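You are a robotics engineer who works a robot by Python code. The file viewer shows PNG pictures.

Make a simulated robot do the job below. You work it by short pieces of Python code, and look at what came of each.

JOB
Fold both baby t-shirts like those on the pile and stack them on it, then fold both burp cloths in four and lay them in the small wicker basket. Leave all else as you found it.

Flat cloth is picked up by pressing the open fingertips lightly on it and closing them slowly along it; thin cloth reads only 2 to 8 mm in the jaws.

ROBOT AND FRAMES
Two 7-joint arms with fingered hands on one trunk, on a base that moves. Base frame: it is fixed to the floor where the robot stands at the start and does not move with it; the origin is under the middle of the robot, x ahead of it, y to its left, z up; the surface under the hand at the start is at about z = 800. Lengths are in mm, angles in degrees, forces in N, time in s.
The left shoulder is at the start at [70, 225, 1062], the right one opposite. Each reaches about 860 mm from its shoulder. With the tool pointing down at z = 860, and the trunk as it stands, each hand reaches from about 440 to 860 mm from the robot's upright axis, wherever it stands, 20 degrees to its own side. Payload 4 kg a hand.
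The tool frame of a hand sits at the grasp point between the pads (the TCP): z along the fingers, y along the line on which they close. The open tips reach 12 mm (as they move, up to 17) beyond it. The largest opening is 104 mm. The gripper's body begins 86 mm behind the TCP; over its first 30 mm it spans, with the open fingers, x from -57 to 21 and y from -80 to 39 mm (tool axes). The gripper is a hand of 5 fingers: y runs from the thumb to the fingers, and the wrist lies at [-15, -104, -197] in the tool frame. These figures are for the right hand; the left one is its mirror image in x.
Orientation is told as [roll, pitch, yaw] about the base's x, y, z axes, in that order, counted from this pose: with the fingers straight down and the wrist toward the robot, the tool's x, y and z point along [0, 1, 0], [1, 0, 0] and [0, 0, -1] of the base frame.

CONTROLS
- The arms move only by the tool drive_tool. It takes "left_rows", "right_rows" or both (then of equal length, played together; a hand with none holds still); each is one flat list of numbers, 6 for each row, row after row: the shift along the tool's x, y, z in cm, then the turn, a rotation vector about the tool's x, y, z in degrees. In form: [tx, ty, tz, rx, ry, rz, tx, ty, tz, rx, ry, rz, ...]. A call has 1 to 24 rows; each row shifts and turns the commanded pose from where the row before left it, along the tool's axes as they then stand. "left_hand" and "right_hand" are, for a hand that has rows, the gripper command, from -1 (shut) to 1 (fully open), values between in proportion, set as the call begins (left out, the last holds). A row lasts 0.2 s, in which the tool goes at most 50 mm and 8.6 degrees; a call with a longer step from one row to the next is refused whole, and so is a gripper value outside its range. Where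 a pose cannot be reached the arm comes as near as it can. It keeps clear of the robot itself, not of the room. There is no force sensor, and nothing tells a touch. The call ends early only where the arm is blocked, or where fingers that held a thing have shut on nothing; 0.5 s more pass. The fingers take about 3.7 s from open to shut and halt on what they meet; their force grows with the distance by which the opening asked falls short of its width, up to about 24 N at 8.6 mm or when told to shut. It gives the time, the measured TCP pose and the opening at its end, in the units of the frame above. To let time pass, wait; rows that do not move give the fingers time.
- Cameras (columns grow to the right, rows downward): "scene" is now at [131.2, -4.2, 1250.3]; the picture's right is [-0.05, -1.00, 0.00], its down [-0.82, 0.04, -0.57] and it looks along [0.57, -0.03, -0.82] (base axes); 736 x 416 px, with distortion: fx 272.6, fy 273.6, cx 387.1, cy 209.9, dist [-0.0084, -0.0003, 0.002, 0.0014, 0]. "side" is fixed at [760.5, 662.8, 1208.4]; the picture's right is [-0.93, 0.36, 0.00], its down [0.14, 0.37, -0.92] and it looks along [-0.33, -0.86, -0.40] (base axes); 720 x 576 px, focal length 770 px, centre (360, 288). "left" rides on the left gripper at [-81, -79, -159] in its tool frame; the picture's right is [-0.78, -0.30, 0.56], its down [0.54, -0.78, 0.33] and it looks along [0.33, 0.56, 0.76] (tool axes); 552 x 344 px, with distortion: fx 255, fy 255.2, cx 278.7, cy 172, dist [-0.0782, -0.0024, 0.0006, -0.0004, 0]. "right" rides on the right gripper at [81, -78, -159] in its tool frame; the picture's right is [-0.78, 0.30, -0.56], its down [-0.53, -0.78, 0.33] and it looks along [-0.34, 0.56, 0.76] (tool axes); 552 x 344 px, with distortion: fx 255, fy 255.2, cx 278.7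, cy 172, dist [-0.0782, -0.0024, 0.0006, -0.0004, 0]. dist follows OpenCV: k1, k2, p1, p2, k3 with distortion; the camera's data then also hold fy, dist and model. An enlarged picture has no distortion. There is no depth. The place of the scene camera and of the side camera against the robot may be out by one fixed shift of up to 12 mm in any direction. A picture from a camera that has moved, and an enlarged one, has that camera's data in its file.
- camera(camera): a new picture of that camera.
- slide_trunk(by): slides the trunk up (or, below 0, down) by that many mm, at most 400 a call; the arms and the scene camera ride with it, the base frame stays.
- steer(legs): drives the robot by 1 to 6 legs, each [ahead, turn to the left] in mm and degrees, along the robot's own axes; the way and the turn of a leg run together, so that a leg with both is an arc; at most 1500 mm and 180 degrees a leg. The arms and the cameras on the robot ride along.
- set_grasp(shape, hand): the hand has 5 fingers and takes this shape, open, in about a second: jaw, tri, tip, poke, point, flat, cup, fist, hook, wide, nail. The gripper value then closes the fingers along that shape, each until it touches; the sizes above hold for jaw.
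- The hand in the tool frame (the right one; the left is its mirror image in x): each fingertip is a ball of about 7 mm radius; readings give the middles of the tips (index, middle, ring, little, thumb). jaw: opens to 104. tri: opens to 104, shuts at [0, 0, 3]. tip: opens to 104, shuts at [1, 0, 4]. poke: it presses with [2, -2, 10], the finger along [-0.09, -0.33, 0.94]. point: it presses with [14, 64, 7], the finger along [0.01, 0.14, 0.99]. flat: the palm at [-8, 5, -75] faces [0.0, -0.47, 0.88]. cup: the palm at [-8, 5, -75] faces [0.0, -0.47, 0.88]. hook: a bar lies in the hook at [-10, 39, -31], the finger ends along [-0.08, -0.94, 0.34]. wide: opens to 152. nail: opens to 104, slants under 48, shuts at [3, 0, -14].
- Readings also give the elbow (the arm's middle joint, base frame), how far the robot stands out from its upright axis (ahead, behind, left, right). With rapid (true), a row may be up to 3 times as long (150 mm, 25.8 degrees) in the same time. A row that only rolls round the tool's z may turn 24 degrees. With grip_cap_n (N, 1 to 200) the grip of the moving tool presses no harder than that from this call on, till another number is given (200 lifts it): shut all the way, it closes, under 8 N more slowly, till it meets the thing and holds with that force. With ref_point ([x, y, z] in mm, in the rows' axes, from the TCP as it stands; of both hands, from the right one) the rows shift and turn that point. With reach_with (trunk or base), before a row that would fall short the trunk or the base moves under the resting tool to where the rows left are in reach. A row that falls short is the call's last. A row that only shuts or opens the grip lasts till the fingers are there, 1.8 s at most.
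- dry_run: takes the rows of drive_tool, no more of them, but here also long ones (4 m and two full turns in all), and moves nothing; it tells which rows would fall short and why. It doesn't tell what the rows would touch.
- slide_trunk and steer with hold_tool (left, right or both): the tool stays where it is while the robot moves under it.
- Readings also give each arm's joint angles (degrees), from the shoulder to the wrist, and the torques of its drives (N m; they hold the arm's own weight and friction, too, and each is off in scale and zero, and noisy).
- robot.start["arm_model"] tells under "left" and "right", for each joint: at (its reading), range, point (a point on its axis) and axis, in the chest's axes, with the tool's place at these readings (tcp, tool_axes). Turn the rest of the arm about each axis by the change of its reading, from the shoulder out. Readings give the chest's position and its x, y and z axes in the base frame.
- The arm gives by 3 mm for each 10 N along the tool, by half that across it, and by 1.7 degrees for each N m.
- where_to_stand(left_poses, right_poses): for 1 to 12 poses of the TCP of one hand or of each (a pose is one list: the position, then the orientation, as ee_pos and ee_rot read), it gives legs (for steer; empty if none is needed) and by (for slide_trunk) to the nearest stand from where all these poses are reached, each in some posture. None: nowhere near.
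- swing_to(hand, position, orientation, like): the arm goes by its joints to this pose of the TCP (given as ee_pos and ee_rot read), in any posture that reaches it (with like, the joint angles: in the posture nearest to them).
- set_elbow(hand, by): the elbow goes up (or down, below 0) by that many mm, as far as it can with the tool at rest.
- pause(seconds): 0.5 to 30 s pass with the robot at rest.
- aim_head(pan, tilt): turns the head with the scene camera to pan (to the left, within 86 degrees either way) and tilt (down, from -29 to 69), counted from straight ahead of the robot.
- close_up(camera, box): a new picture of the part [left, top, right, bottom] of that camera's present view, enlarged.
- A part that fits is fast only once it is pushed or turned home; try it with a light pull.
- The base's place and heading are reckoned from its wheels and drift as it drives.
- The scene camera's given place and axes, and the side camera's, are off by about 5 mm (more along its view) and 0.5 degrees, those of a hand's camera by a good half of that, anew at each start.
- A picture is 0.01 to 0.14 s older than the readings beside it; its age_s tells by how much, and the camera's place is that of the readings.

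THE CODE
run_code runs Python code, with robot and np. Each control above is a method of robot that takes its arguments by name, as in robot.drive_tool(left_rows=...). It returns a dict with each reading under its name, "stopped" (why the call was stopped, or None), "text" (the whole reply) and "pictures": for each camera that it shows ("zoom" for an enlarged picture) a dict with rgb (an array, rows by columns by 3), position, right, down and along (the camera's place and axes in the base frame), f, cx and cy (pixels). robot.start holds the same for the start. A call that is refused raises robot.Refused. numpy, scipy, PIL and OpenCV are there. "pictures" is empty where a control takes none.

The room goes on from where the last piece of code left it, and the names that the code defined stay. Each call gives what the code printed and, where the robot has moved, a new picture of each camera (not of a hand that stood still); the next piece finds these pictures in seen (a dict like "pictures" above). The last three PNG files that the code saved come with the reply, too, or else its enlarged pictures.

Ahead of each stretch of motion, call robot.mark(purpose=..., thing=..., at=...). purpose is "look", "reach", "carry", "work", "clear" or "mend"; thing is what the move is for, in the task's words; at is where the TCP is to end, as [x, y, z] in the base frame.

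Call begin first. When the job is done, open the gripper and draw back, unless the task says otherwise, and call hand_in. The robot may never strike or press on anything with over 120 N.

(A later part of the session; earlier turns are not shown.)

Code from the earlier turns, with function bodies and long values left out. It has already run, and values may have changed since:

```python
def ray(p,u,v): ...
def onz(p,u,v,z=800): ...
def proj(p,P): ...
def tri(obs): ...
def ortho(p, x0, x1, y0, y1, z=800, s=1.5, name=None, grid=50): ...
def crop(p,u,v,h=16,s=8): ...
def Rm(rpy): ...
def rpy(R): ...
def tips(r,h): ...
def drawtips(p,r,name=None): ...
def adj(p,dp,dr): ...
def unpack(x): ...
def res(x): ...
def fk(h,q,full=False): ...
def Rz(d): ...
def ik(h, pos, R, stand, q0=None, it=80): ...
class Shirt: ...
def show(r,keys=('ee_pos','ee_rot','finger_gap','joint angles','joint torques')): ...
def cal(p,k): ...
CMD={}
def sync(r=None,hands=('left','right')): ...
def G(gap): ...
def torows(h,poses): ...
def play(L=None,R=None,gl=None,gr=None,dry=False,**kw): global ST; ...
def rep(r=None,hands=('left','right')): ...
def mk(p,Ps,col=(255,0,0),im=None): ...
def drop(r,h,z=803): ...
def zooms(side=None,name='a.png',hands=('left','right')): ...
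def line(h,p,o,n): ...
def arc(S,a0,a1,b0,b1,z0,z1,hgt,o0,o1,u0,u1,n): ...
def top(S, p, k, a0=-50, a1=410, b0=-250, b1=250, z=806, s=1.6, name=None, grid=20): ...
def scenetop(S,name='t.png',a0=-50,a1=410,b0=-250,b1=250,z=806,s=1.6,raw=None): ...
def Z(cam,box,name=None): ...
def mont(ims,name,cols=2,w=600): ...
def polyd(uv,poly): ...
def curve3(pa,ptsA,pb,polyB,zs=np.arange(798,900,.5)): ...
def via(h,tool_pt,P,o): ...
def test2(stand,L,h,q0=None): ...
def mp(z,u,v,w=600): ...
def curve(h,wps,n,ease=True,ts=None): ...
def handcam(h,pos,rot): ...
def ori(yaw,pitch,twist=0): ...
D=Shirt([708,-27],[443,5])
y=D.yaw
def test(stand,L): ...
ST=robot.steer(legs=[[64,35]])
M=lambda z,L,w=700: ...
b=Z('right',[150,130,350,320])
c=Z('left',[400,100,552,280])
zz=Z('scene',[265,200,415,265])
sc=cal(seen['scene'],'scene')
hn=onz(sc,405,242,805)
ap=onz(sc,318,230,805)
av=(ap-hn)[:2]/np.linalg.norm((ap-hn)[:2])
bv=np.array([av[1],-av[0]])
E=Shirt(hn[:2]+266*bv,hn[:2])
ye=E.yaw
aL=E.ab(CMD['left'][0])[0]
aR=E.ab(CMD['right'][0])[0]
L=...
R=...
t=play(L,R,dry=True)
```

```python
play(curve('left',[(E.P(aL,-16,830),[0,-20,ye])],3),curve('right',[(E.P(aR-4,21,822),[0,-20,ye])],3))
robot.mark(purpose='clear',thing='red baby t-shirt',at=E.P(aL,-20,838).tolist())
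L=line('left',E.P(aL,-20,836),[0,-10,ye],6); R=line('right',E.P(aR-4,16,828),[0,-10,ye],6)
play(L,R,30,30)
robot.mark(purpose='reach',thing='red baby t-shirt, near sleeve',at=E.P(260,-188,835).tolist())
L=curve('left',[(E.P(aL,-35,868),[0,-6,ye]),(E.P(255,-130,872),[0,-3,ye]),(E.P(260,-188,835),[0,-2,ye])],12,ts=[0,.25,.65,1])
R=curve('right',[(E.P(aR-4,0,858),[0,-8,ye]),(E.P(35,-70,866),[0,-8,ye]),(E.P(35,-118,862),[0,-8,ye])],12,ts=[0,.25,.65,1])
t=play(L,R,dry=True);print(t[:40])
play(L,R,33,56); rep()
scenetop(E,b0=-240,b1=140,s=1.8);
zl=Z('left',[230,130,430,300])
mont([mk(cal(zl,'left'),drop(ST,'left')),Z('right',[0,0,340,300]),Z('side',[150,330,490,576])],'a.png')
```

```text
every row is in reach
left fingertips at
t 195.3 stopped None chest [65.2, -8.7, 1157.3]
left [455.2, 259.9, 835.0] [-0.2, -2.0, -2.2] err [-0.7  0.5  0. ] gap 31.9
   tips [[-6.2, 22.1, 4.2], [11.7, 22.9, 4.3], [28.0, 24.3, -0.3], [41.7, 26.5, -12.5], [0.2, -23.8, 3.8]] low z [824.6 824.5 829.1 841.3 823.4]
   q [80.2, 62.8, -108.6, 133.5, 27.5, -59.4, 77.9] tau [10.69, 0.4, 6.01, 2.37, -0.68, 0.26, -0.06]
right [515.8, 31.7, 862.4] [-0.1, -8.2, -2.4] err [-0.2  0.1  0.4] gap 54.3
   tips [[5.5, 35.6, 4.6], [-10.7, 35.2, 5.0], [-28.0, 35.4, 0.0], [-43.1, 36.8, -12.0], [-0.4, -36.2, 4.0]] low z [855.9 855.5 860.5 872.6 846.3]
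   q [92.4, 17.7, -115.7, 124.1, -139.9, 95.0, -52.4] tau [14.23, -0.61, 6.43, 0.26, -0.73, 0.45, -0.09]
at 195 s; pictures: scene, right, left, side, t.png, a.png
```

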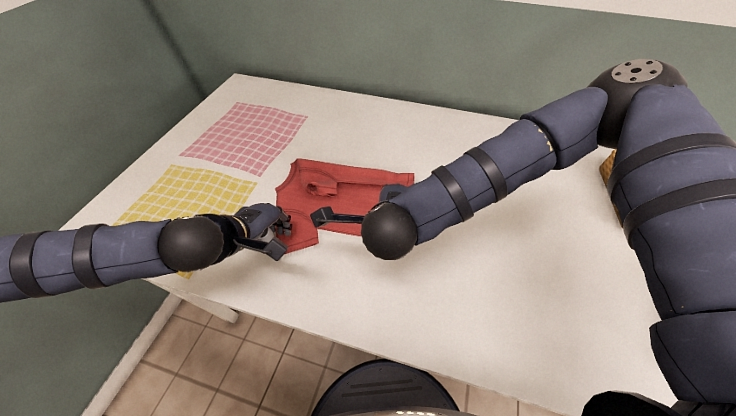

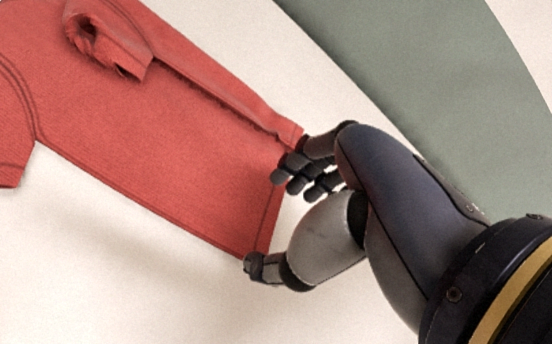

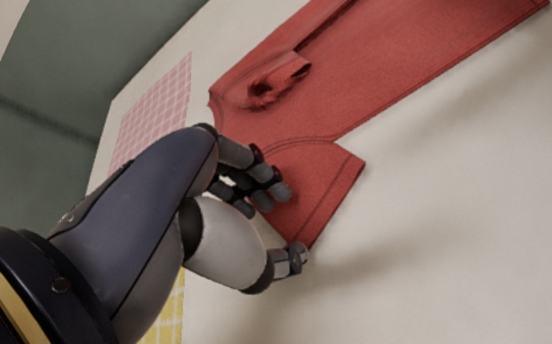

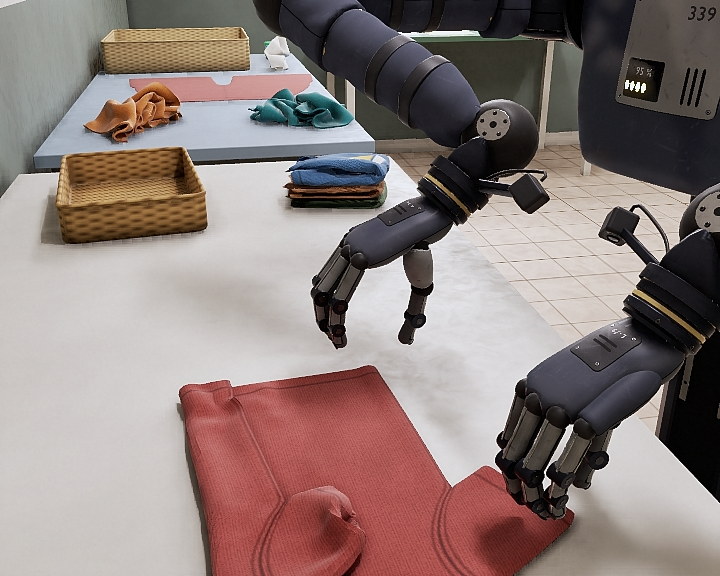

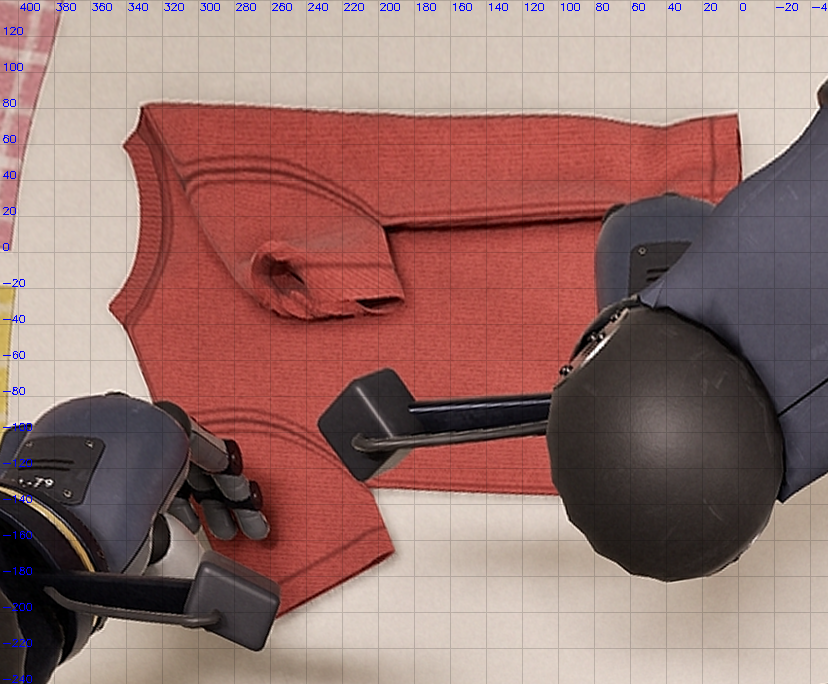

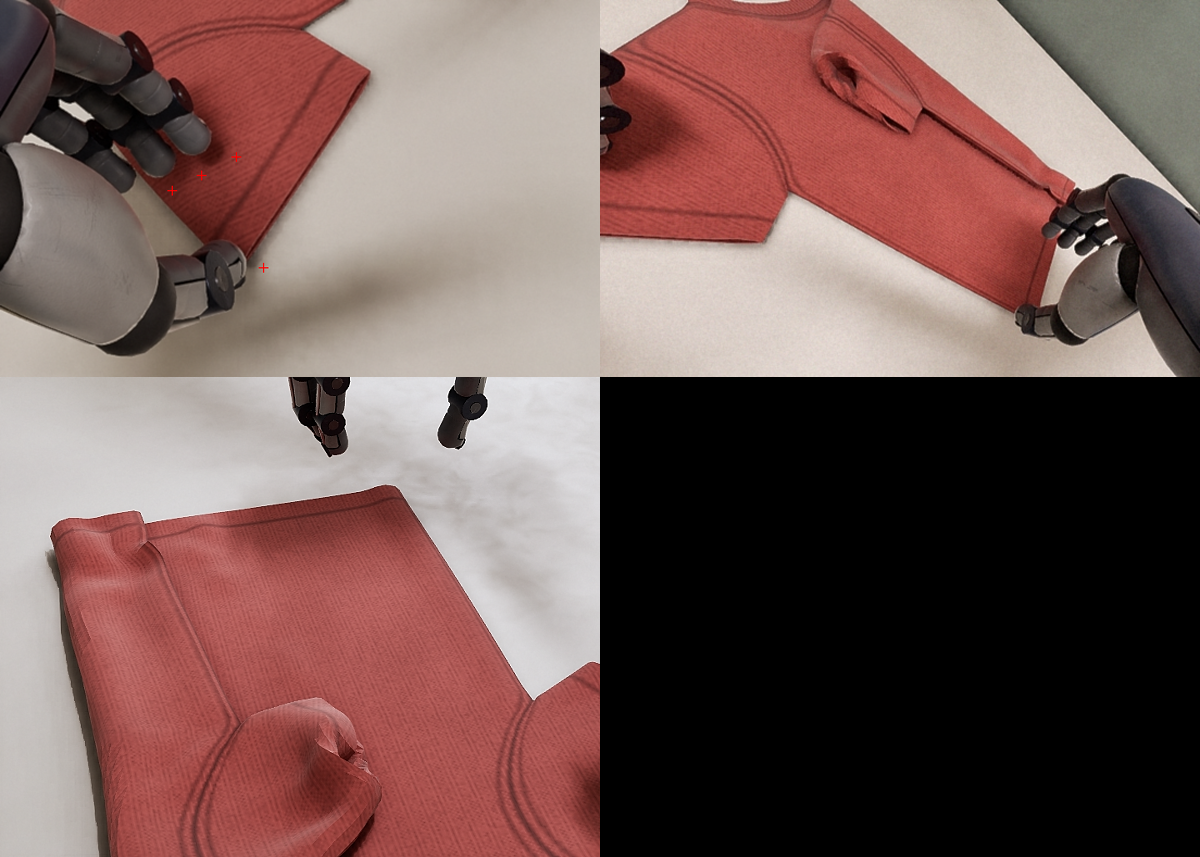

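```python
play(curve('left',[(E.P(261,-187,811),[0,-2,ye])],5)); rep(hands=['left'])
robot.mark(purpose='work',thing='fold near side of red baby t-shirt in',at=E.P(260,-62,922).tolist())
L=line('left',E.P(261,-171,810.5),[0,-2,ye],6)
play(L+L[-1:]*2,None,0); rep(hands=['left'])
play(curve('left',[(E.P(261,-155,858),[0,2,ye]),(E.P(260,-110,903),[0,6,ye]),(E.P(259,-64,922),[0,10,ye])],10)); rep(hands=['left'])
b=Z('right',[60,100,330,330]); c=Z('left',[300,60,552,290]); d=Z('scene',[300,170,420,260]);a=Z('side',[250,330,550,570]); mont([b,c,d,a],'a.png')
```

```text
t 196.5 stopped None chest [65.1, -8.9, 1157.4]
left [456.7, 260.4, 812.7] [-0.2, -2.0, -2.3] err [-0.2  0.1  1.7] gap 32.3
   tips [[-6.2, 22.1, 4.2], [11.7, 22.9, 4.3], [28.0, 24.3, -0.3], [41.7, 26.5, -12.5], [0.2, -23.8, 3.8]] low z [802.3 802.2 806.8 819.  801.1]
   q [76.7, 61.7, -109.1, 131.1, 23.4, -57.8, 79.4] tau [8.88, 0.5, 4.72, 1.54, -0.49, 0.17, 0.02]
t 198.6 stopped None chest [64.6, -9.3, 1158.2]
left [473.0, 258.5, 813.4] [-0.3, -2.1, -2.4] err [ 0.1 -1.1  2.9] gap 0.0
   tips [[-5.6, 2.2, 2.7], [11.1, 1.7, 4.0], [28.1, 0.5, 0.6], [42.6, 0.9, -11.2], [0.9, -8.4, 3.8]] low z [803.8 802.4 805.7 817.4 802.3]
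   q [78.5, 59.5, -109.8, 128.2, 25.1, -56.6, 79.3] tau [8.44, 0.9, 3.96, 0.76, -0.41, -0.12, -0.04]
t 201.4 stopped None chest [65.5, -8.8, 1158.7]
left [579.7, 253.3, 921.8] [0.1, 9.8, -2.6] err [ 0.   0.3 -0.2] gap 0.0
   tips [[-7.0, 3.9, 5.4], [13.4, 2.7, 4.2], [28.1, 0.5, 0.6], [42.6, 0.9, -11.2], [0.5, -5.7, 2.7]] low z [908.8 910.2 914.2 925.8 913.1]
   q [95.4, 44.6, -101.4, 104.6, 70.4, -63.7, 52.3] tau [16.13, -1.78, 7.78, -0.76, -0.54, 0.43, -0.03]
at 202 s; pictures: scene, left, side, a.png
```

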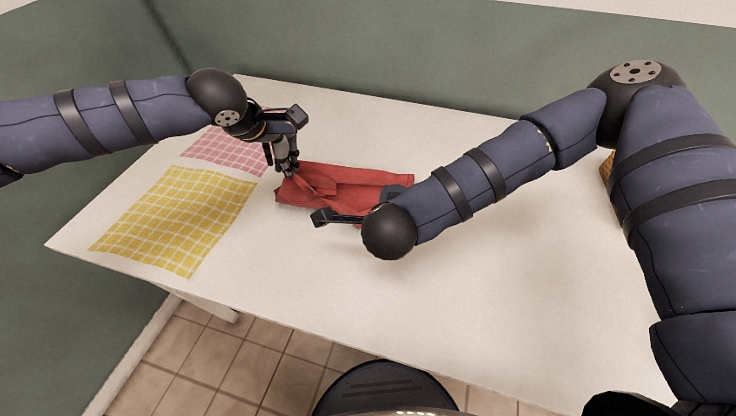

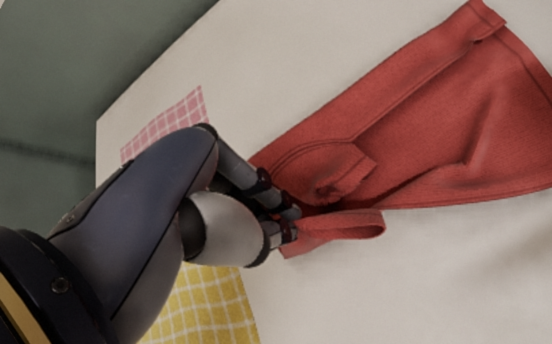

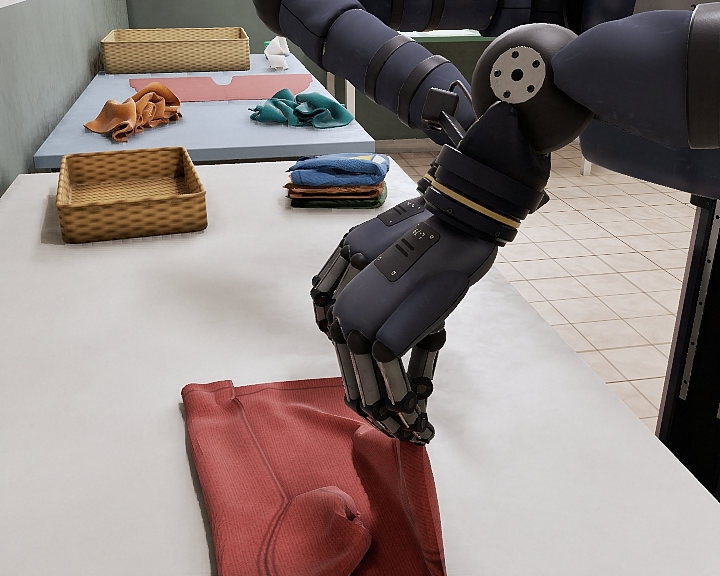

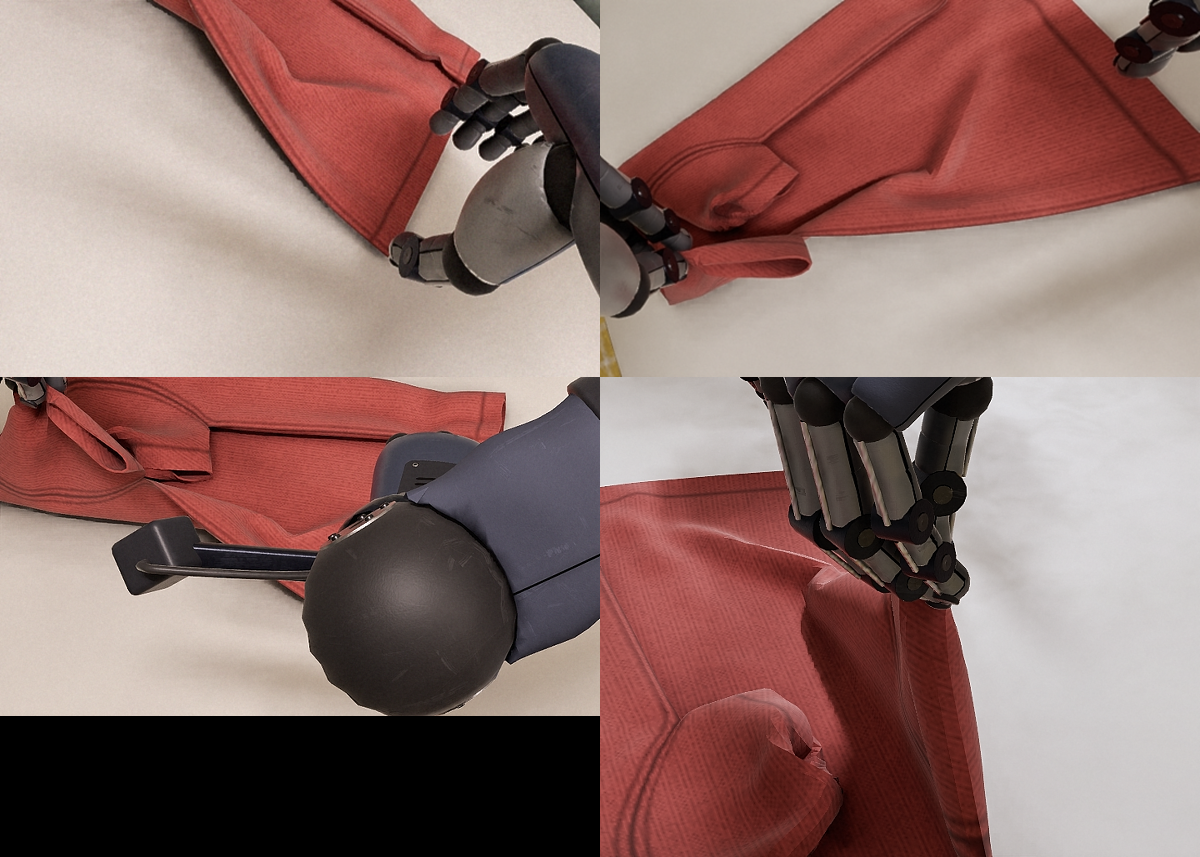

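```python
pb=M(b,[(190,5),(215,45),(245,95),(275,140),(305,175),(345,218),(385,255)],600)
pc=M(c,[(205,237),(280,232),(360,226),(440,217),(520,200),(600,183),(700,160)],600)
for P,e in curve3(cal(b,'right'),pb,cal(c,'left'),pc): print('edge',E.ab(P).round(0),P[2],round(e,1))
P,e=tri([(cal(b,'right'),*mp(b,288,76)),(cal(c,'left'),*mp(c,333,173))]);print('kink',E.ab(P).round(0),P[2],e)
```

```text
edge [173. -95.] 848.0 0.1
edge [ 155. -102.] 842.0 0.2
edge [ 132. -112.] 833.0 0.1
edge [ 109. -121.] 824.5 0.1
edge [  87. -128.] 821.5 0.1
edge [  56. -136.] 814.5 0.1
edge [  25. -143.] 812.5 0.0
kink [121. -81.] 824.4515961137981 [1.8, 1.8]
at 202 s; pictures: none, as the robot has not moved
```

```python
th=[0,-36,3.5]; o=[0,-14,ye]
robot.mark(purpose='reach',thing='near hem edge of red baby t-shirt',at=E.P(42,-82,822).tolist())
R=curve('right',[via('right',th,E.P(80,-160,832),[0,-11,ye]),via('right',th,E.P(108,-140,813),o),via('right',th,E.P(106,-114,811),o),via('right',th,E.P(78,-114,811),o),via('right',th,E.P(44,-118,811),o)],17,ts=[0,.24,.44,.62,.8,1])
t=play(None,R,dry=True);print(t[:40])
play(None,R); rep(hands=['right'])
b=Z('right',[100,120,340,330]); c=Z('left',[340,60,552,290]); a=Z('side',[250,330,450,490]); mont([b,c,a],'a.png')
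```

```text
every row is in reach
right fingertips a
t 205.9 stopped None chest [65.4, -8.9, 1158.7]
right [549.7, 39.2, 823.3] [0.0, -13.8, -2.6] err [-0.8  0.1  0.2] gap 54.3
   tips [[5.5, 35.6, 4.6], [-10.7, 35.2, 5.0], [-28.0, 35.4, 0.0], [-43.1, 36.8, -12.0], [-0.4, -36.2, 4.0]] low z [820.3 819.8 824.7 836.7 803.8]
   q [89.1, 14.2, -122.4, 116.0, -148.7, 92.1, -49.7] tau [15.44, 0.06, 5.98, 0.52, -0.88, 0.47, -0.07]
at 206 s; pictures: scene, right, side, a.png
```

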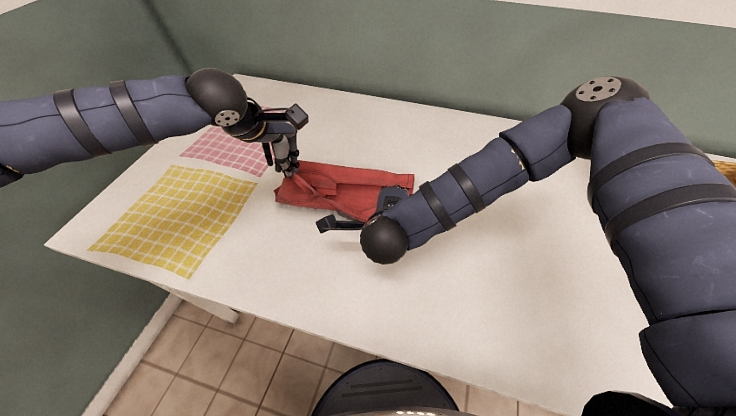

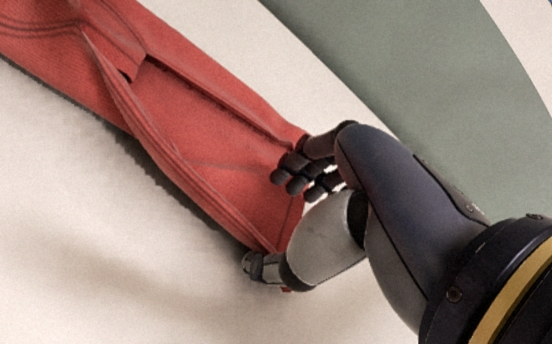

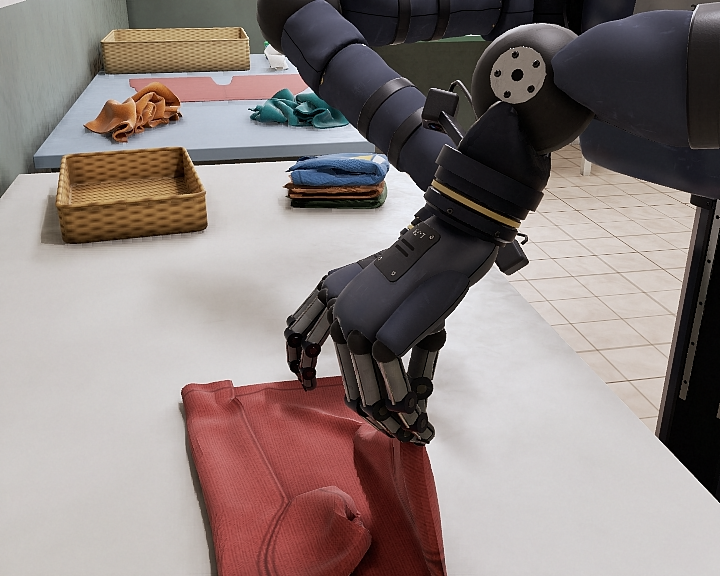

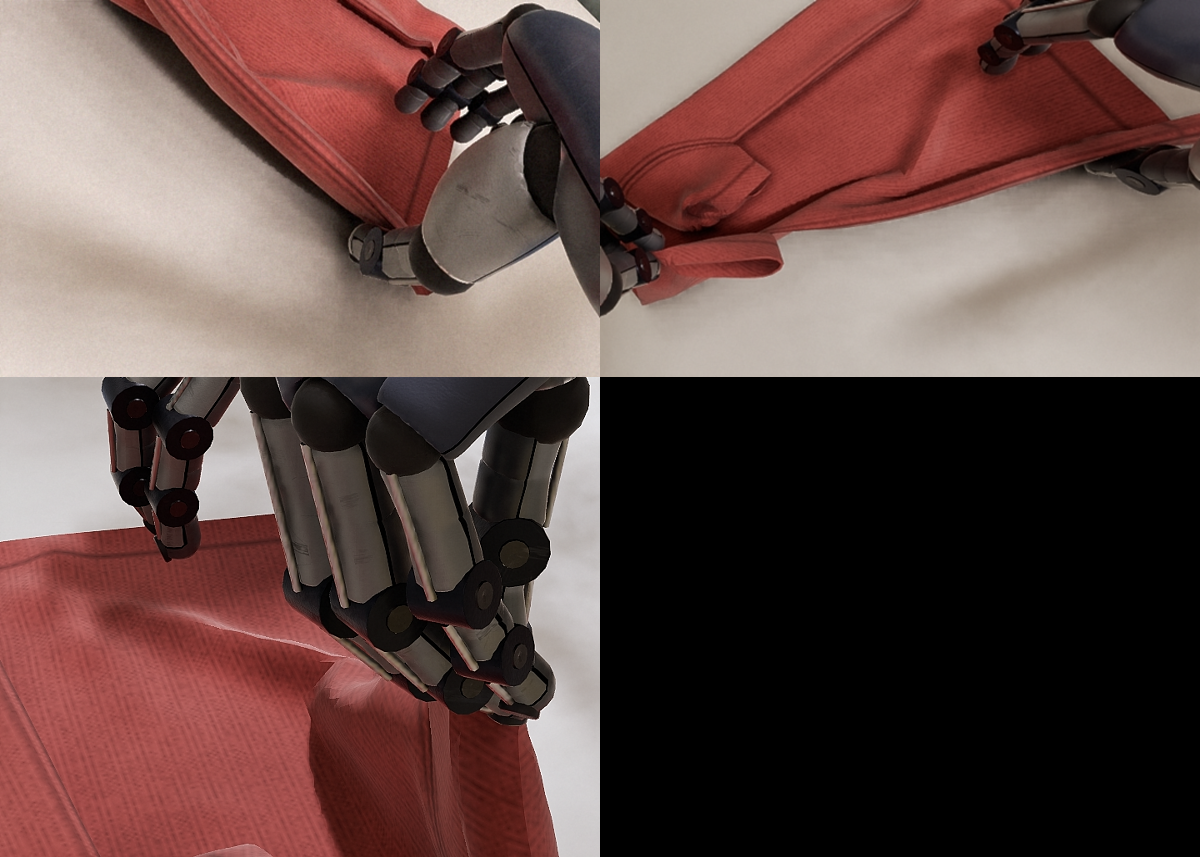

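```python
R=line('right',E.P(43,-106,816),[0,-8,ye],10)
play(None,R+R[-1:]*3,None,0); rep(hands=['right'])
b0=Z('right',[130,150,330,310])
robot.mark(purpose='work',thing='fold near side of red baby t-shirt in',at=E.P(256,38,835).tolist())
L=curve('left',[(E.P(258,-25,908),[0,14,ye]),(E.P(257,5,888),[0,17,ye])],7); R=curve('right',[(E.P(41,-92,836),[0,2,ye]),(E.P(40,-66,842),[0,12,ye])],7)
play(L,R); rep()
scenetop(E,b0=-200,b1=140,s=1.8);
mont([b0,Z('right',[60,60,330,310]),Z('left',[250,0,552,260]),Z('side',[150,330,490,576])],'a.png')
```

```text
t 209.0 stopped None chest [65.4, -8.8, 1158.7]
right [528.5, 39.3, 816.1] [0.0, -8.3, -2.6] err [0.2 0.3 0.1] gap 0.0
   tips [[8.0, 1.7, 3.9], [-6.8, 0.6, 4.1], [-27.6, -0.6, -0.3], [-43.6, 1.0, -11.1], [1.2, -8.8, 4.0]] low z [805.5 805.1 809.3 820.2 803.9]
   q [88.5, 15.0, -120.7, 117.3, -144.7, 90.4, -50.5] tau [14.42, -0.22, 6.4, 0.93, -0.75, 0.52, -0.06]
t 211.7 stopped None chest [65.5, -9.0, 1157.5]
left [648.5, 248.1, 887.3] [-0.1, 16.8, -2.7] err [-0.   0.1 -0.7] gap 0.0
   tips [[-7.0, 3.9, 5.4], [13.4, 2.7, 4.2], [28.1, 0.5, 0.6], [42.6, 0.9, -11.2], [0.5, -5.7, 2.7]] low z [874.  875.5 879.5 890.7 879.4]
   q [91.1, 30.9, -101.0, 79.0, 80.6, -63.5, 37.9] tau [19.96, -0.13, 7.07, -0.4, -0.41, 0.46, 0.03]
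right [568.1, 34.9, 842.4] [0.2, 11.9, -2.7] err [-0.1  0.6  0.4] gap 0.0
   tips [[6.7, 1.9, 4.5], [-6.8, 0.6, 4.1], [-27.6, -0.6, -0.3], [-43.6, 1.0, -11.1], [1.2, -8.8, 4.0]] low z [830.6 831.2 835.7 845.9 833.3]
   q [92.9, 23.5, -111.6, 105.8, -119.1, 74.0, -75.5] tau [15.8, -0.27, 7.26, -0.09, -0.62, 0.02, -0.06]
at 214 s; pictures: scene, right, left, side, t.png, a.png
```

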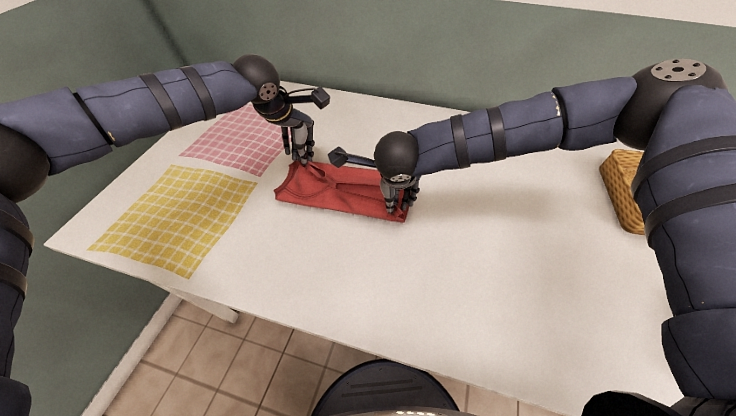

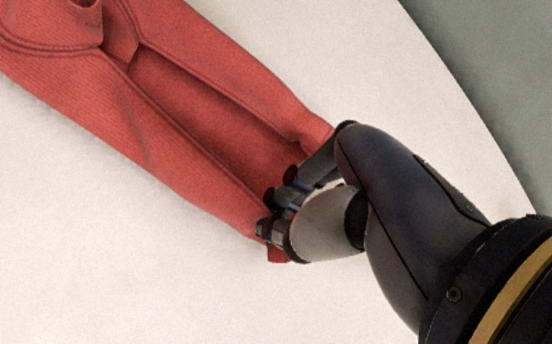

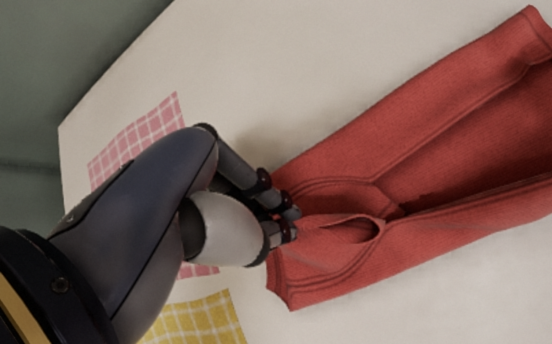

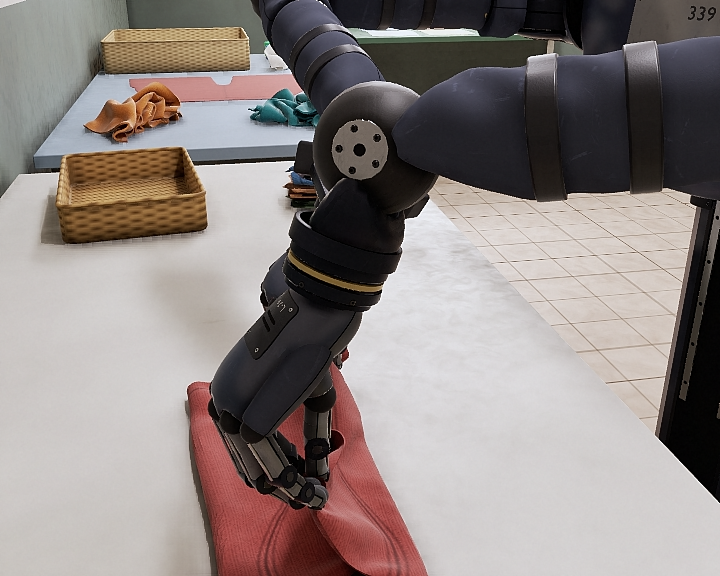

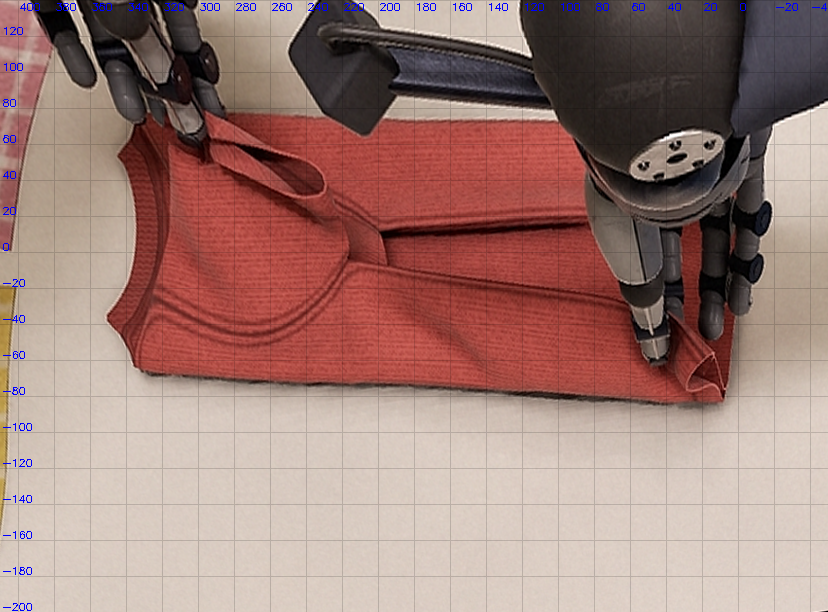

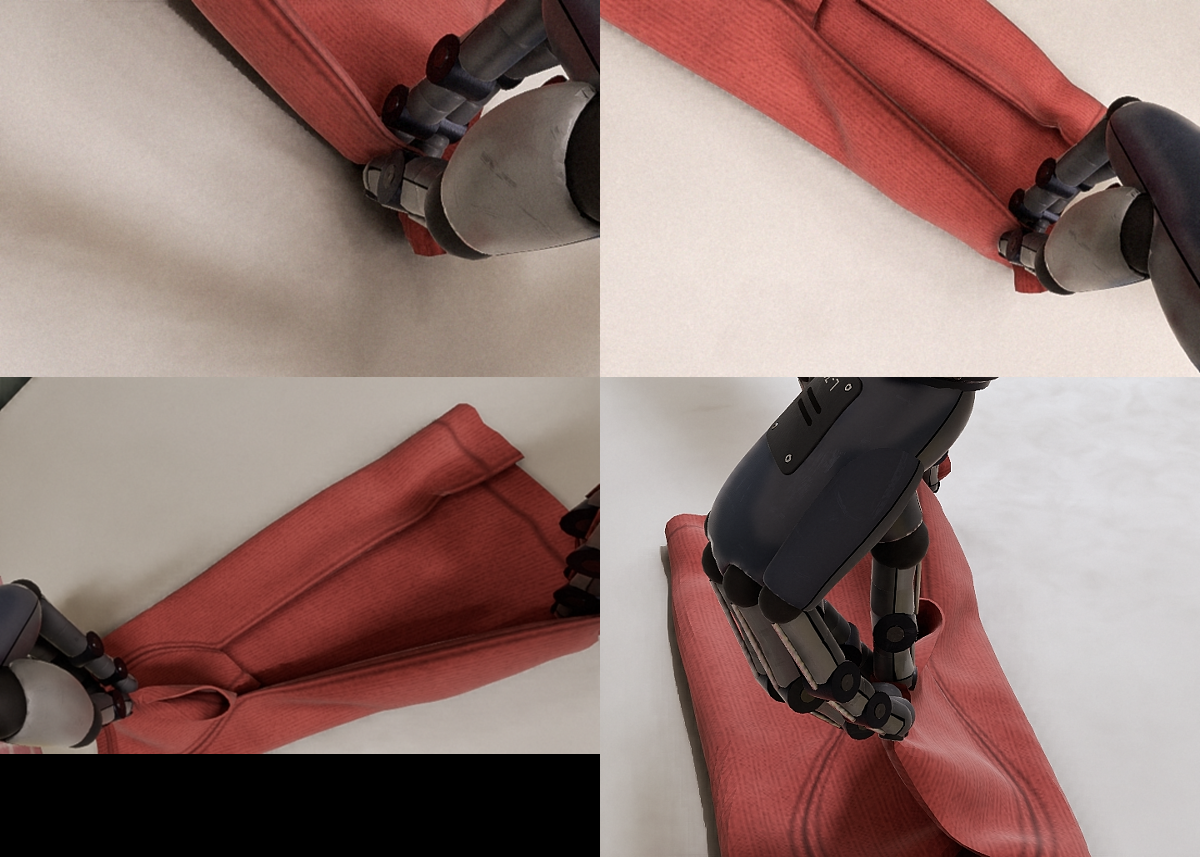

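```python
L=curve('left',[(E.P(256,24,866),[0,20,ye]),(E.P(256,31,836),[0,22,ye])],6); R=curve('right',[(E.P(40,-50,836),[0,18,ye]),(E.P(40,-43,823),[0,22,ye])],6)
play(L,R)
robot.mark(purpose='clear',thing='red baby t-shirt',at=E.P(256,42,842).tolist())
L=line('left',E.P(256,42,842),[0,6,ye],7); R=line('right',E.P(38,-33,828),[0,0,ye],7)
play(L,R,24,24); rep()
scenetop(E,b0=-200,b1=140,s=1.8);
mont([Z('right',[100,100,340,310]),Z('left',[200,60,500,300]),Z('side',[150,330,490,576])],'a.png')
```

```text
t 217.0 stopped None chest [65.3, -8.7, 1158.9]
left [685.2, 245.7, 841.8] [-0.2, 6.1, -2.5] err [-0.3  0.3 -0.2] gap 24.7
   tips [[-5.5, 18.5, 3.9], [10.7, 18.4, 4.3], [27.5, 19.7, 0.4], [42.9, 21.7, -11.6], [-0.4, -20.9, 2.9]] low z [829.  828.5 832.2 843.9 834.1]
   q [85.7, 30.0, -102.9, 77.2, 67.7, -50.1, 44.7] tau [18.94, -0.4, 7.49, 0.14, -0.31, 0.54, 0.01]
right [600.3, 31.0, 827.9] [0.2, 0.1, -2.7] err [-0.8  0.1 -0.1] gap 25.8
   tips [[5.8, 19.5, 3.8], [-10.9, 19.5, 3.8], [-27.5, 18.8, -0.2], [-43.7, 21.6, -11.9], [0.1, -19.6, 2.8]] low z [817.1 817.  821.  832.6 818.1]
   q [91.1, 22.1, -115.7, 105.8, -134.1, 75.4, -68.2] tau [16.55, -0.59, 7.37, -0.18, -0.73, 0.16, -0.08]
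at 217 s; pictures: scene, right, left, side, t.png, a.png
```

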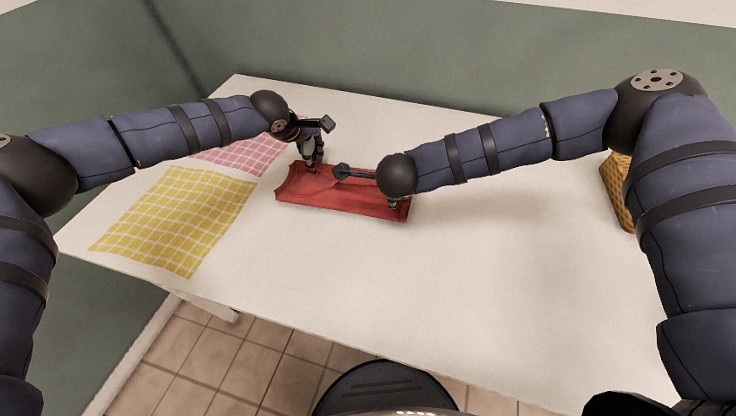

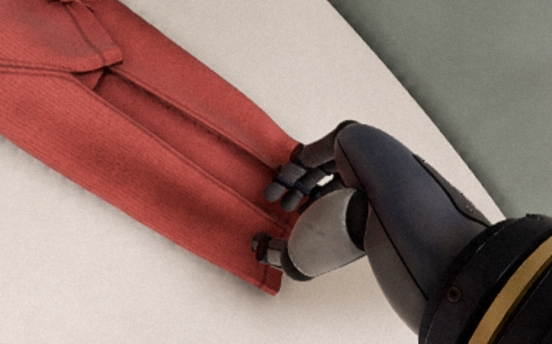

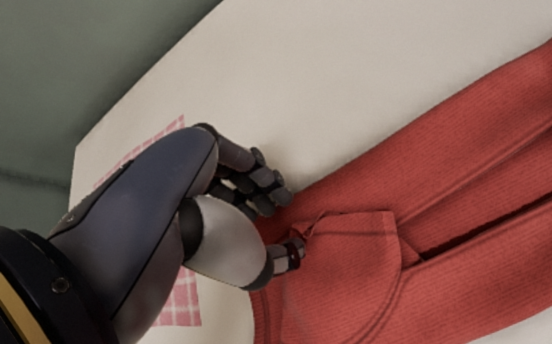

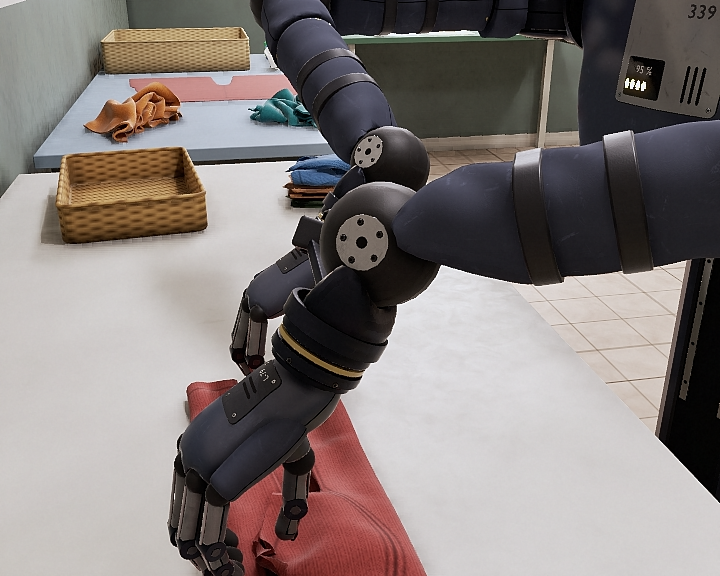

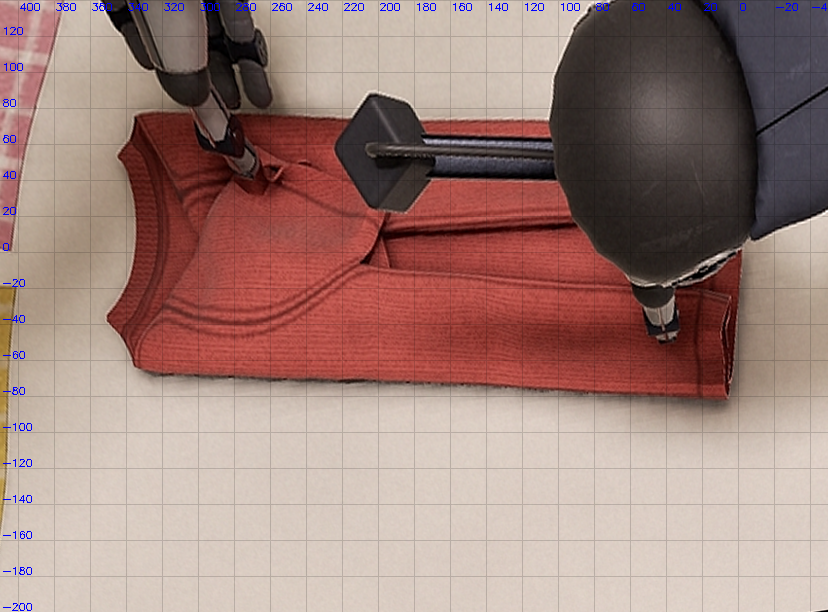

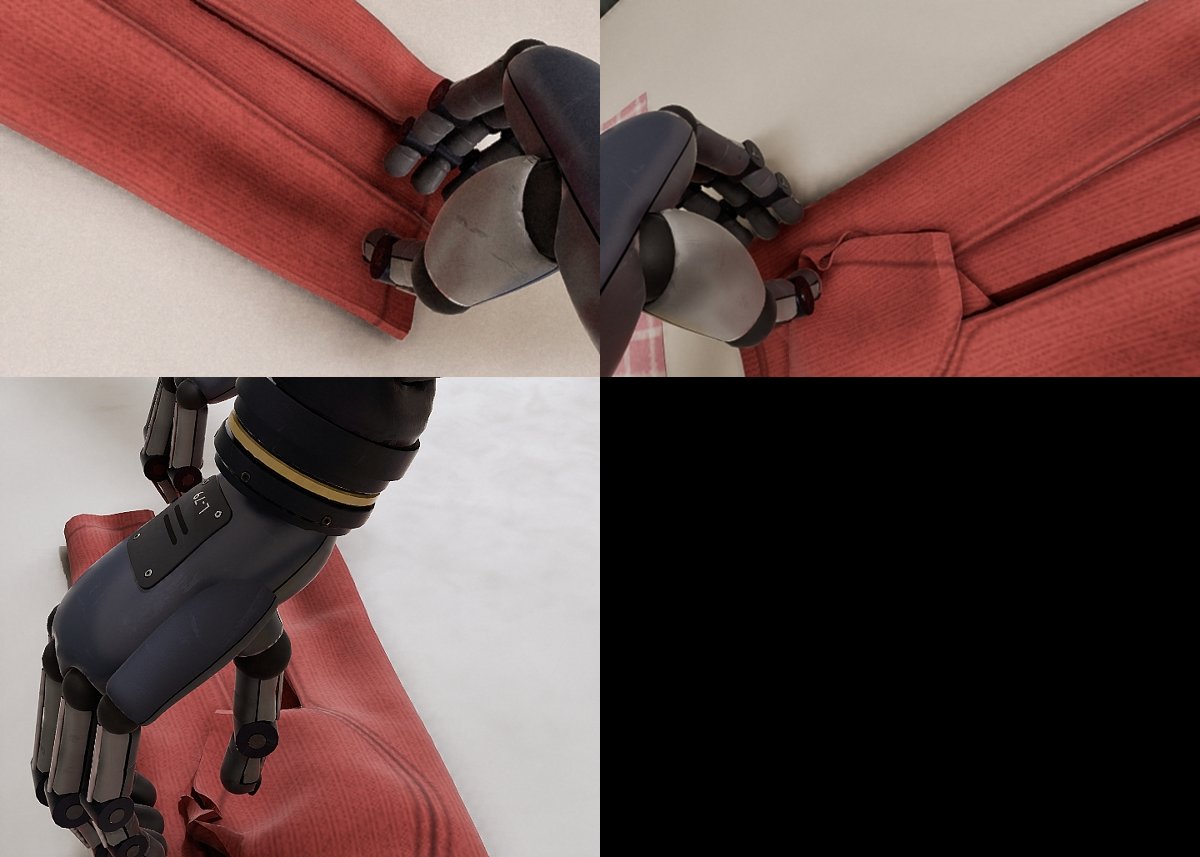

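```python
yb=ye-92
robot.mark(purpose='reach',thing='hem of red baby t-shirt',at=E.P(22,-3,845).tolist())
R=curve('right',[(E.P(30,-30,875),[0,-2,ye]),([570,-150,970],[0,0,0]),([545,-300,1040],[0,0,4])],14,ts=[0,.25,.65,1])
L=curve('left',[(E.P(256,40,885),[0,3,ye-10]),(E.P(190,10,925),[0,0,ye-55]),(E.P(60,-2,885),[0,0,yb+3]),(E.P(22,-3,845),[0,0,yb])],22,ts=[0,.18,.5,.83,1])
t=play(L,R,dry=True);print(len(L),t[:40])
play(L,R,44,50); rep()
scenetop(E,b0=-160,b1=140,s=2);
zl=Z('left',[190,110,450,340])
mont([mk(cal(zl,'left'),drop(ST,'left')),Z('side',[150,330,490,576])],'a.png')
```

```text
27 every row is in reach
left fingertips at
t 223.0 stopped None chest [65.4, -9.0, 1157.3]
left [630.5, 13.0, 844.7] [-0.2, -0.3, -94.2] err [ 0.2 -0.6 -0.3] gap 43.7
   tips [[-5.8, 28.8, 4.3], [11.1, 29.4, 4.6], [26.9, 30.0, 0.4], [42.4, 31.8, -12.0], [0.5, -30.8, 3.1]] low z [833.6 833.2 837.4 849.7 834.4]
   q [76.8, 5.4, -88.1, 55.6, 112.2, -63.8, -64.5] tau [20.4, -1.82, 6.28, 1.04, 0.54, 0.4, 0.0]
right [544.5, -299.8, 1039.7] [0.1, 0.0, 3.8] err [-0.5  0.2 -0.3] gap 49.8
   tips [[5.5, 31.2, 4.1], [-10.9, 32.4, 3.6], [-26.9, 32.3, 0.3], [-43.0, 34.8, -12.3], [-0.6, -33.0, 3.0]] low z [1028.6 1029.1 1032.4 1044.9 1029.7]
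   q [129.0, 94.5, -109.7, 132.4, -105.5, 80.1, -134.2] tau [5.81, -7.47, 6.74, -1.1, -0.65, -0.57, -0.02]
at 223 s; pictures: scene, right, left, side, t.png, a.png
```

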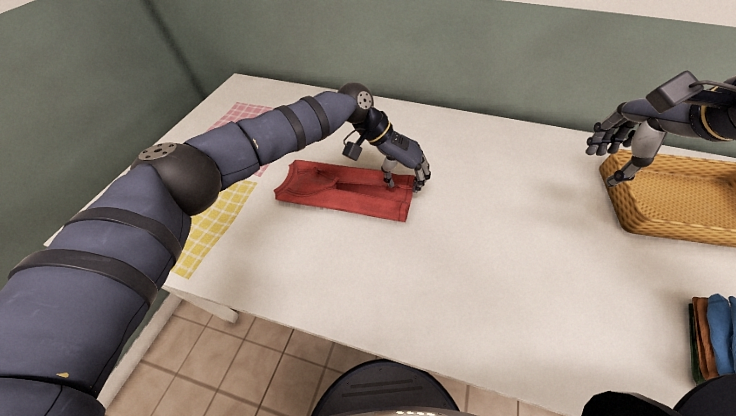

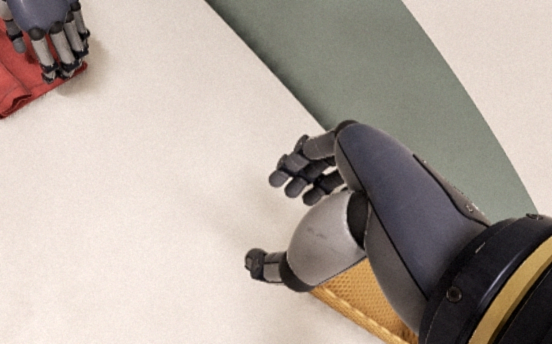

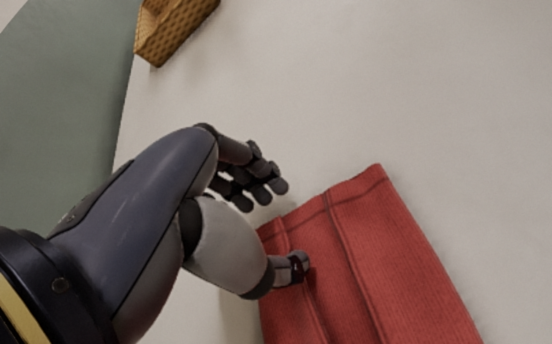

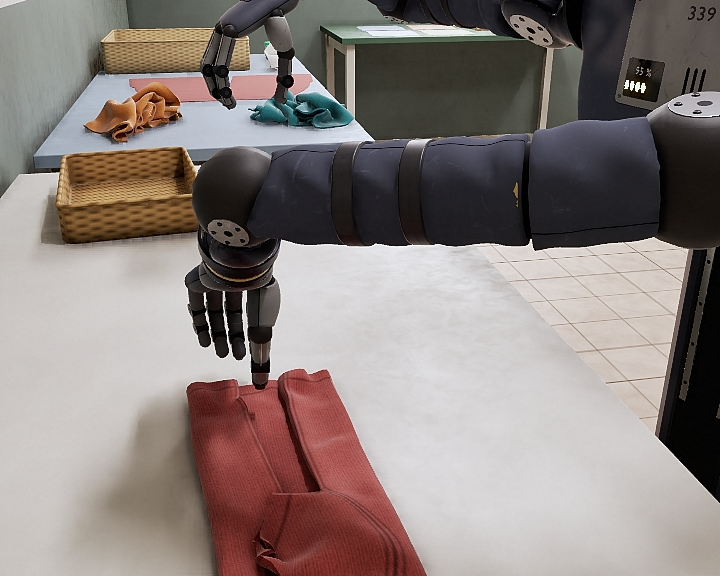

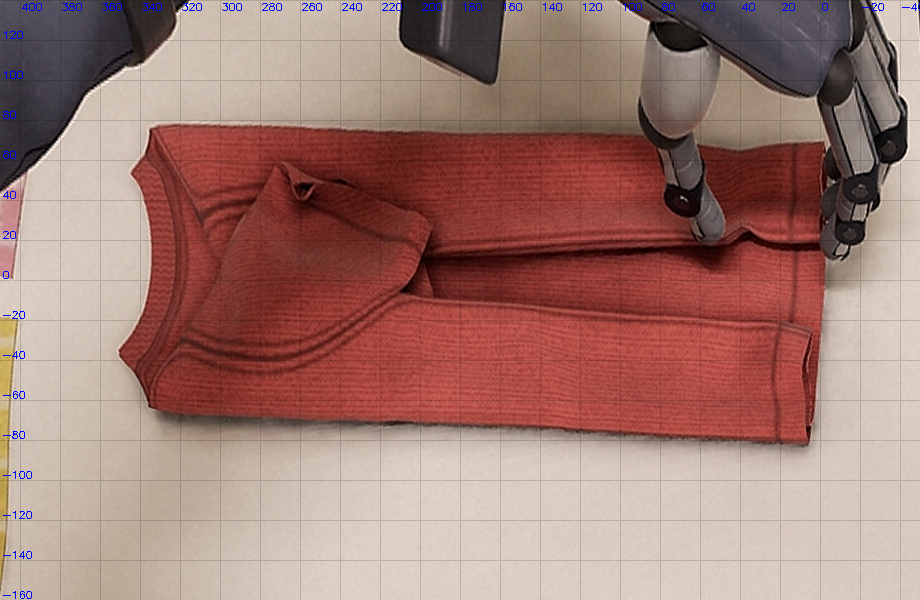

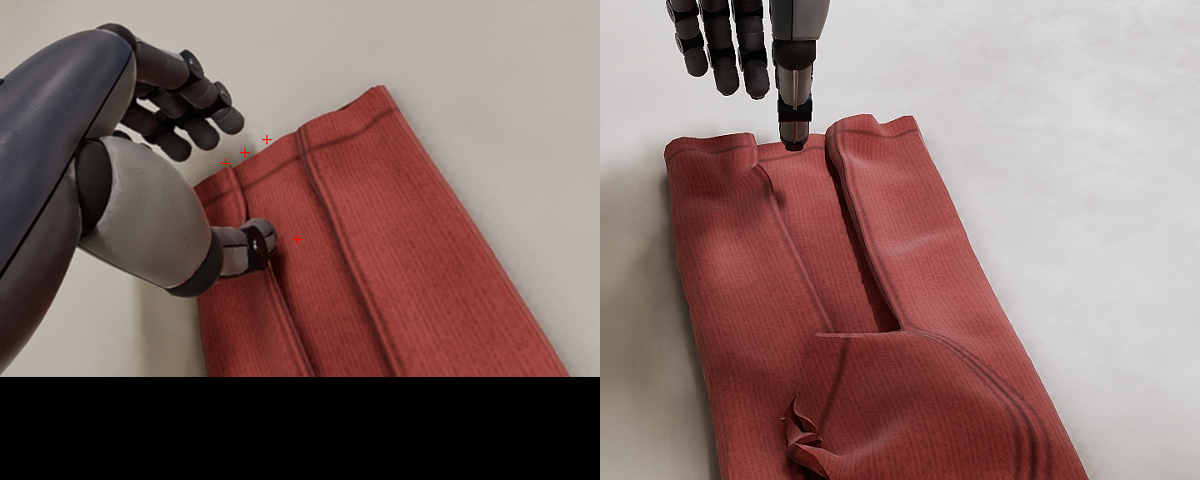

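```python
play(curve('left',[(E.P(22,-8,811.3),[0,1.5,yb])],6)); rep(hands=['left'])
robot.mark(purpose='work',thing='fold red baby t-shirt in half',at=E.P(288,3,856).tolist())
L=line('left',E.P(38,-7,811),[0,1.5,yb],8)
play(L+L[-1:]*2,None,0); rep(hands=['left'])
AL=(E,38,304,-7,4,811,850,100,[0,1.5,yb],[0,-24,yb])
play(arc(*AL,0,.3,6)); rep(hands=['left'])
mont([Z('left',[190,110,450,340]),Z('side',[150,250,490,576]),Z('scene',[320,130,440,230])],'a.png')
```

```text
t 224.4 stopped None chest [65.3, -9.1, 1157.3]
left [625.9, 13.3, 812.6] [0.0, 1.3, -94.2] err [ 0.6 -0.5  1.3] gap 43.7
   tips [[-5.8, 28.8, 4.3], [11.1, 29.4, 4.6], [26.9, 30.0, 0.4], [42.4, 31.8, -12.0], [0.5, -30.8, 3.1]] low z [800.6 800.3 804.5 816.9 803.2]
   q [74.2, 4.6, -89.2, 54.7, 109.7, -62.0, -65.1] tau [17.8, -2.1, 5.87, 1.63, 0.33, 0.19, -0.04]
t 226.9 stopped None chest [64.8, -8.9, 1157.3]
left [627.5, 29.1, 812.8] [0.0, 1.4, -94.2] err [ 0.5 -0.6  1.8] gap 0.0
   tips [[-6.7, 4.1, 5.8], [12.4, 2.3, 4.4], [27.2, -1.0, 1.0], [43.4, 2.0, -12.5], [-0.2, -10.3, 3.1]] low z [799.9 801.3 804.8 818.2 803. ]
   q [74.0, 6.3, -88.5, 55.1, 109.6, -62.9, -66.3] tau [16.93, -1.6, 5.2, 1.1, 0.42, 0.26, -0.07]
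t 228.9 stopped None chest [65.5, -9.3, 1157.5]
left [632.6, 84.8, 900.0] [0.1, -6.0, -94.3] err [0.9 0.4 0.1] gap 0.0
   tips [[-6.8, 4.8, 4.2], [12.4, 2.3, 4.4], [27.2, -1.0, 1.0], [43.4, 2.0, -12.5], [0.0, -8.8, 3.0]] low z [889.3 888.9 891.9 905.7 889.1]
   q [78.3, 16.7, -81.6, 61.5, 117.4, -70.0, -68.9] tau [19.81, -1.39, 6.48, 1.36, 0.76, 0.2, 0.04]
at 229 s; pictures: scene, left, side, a.png
```

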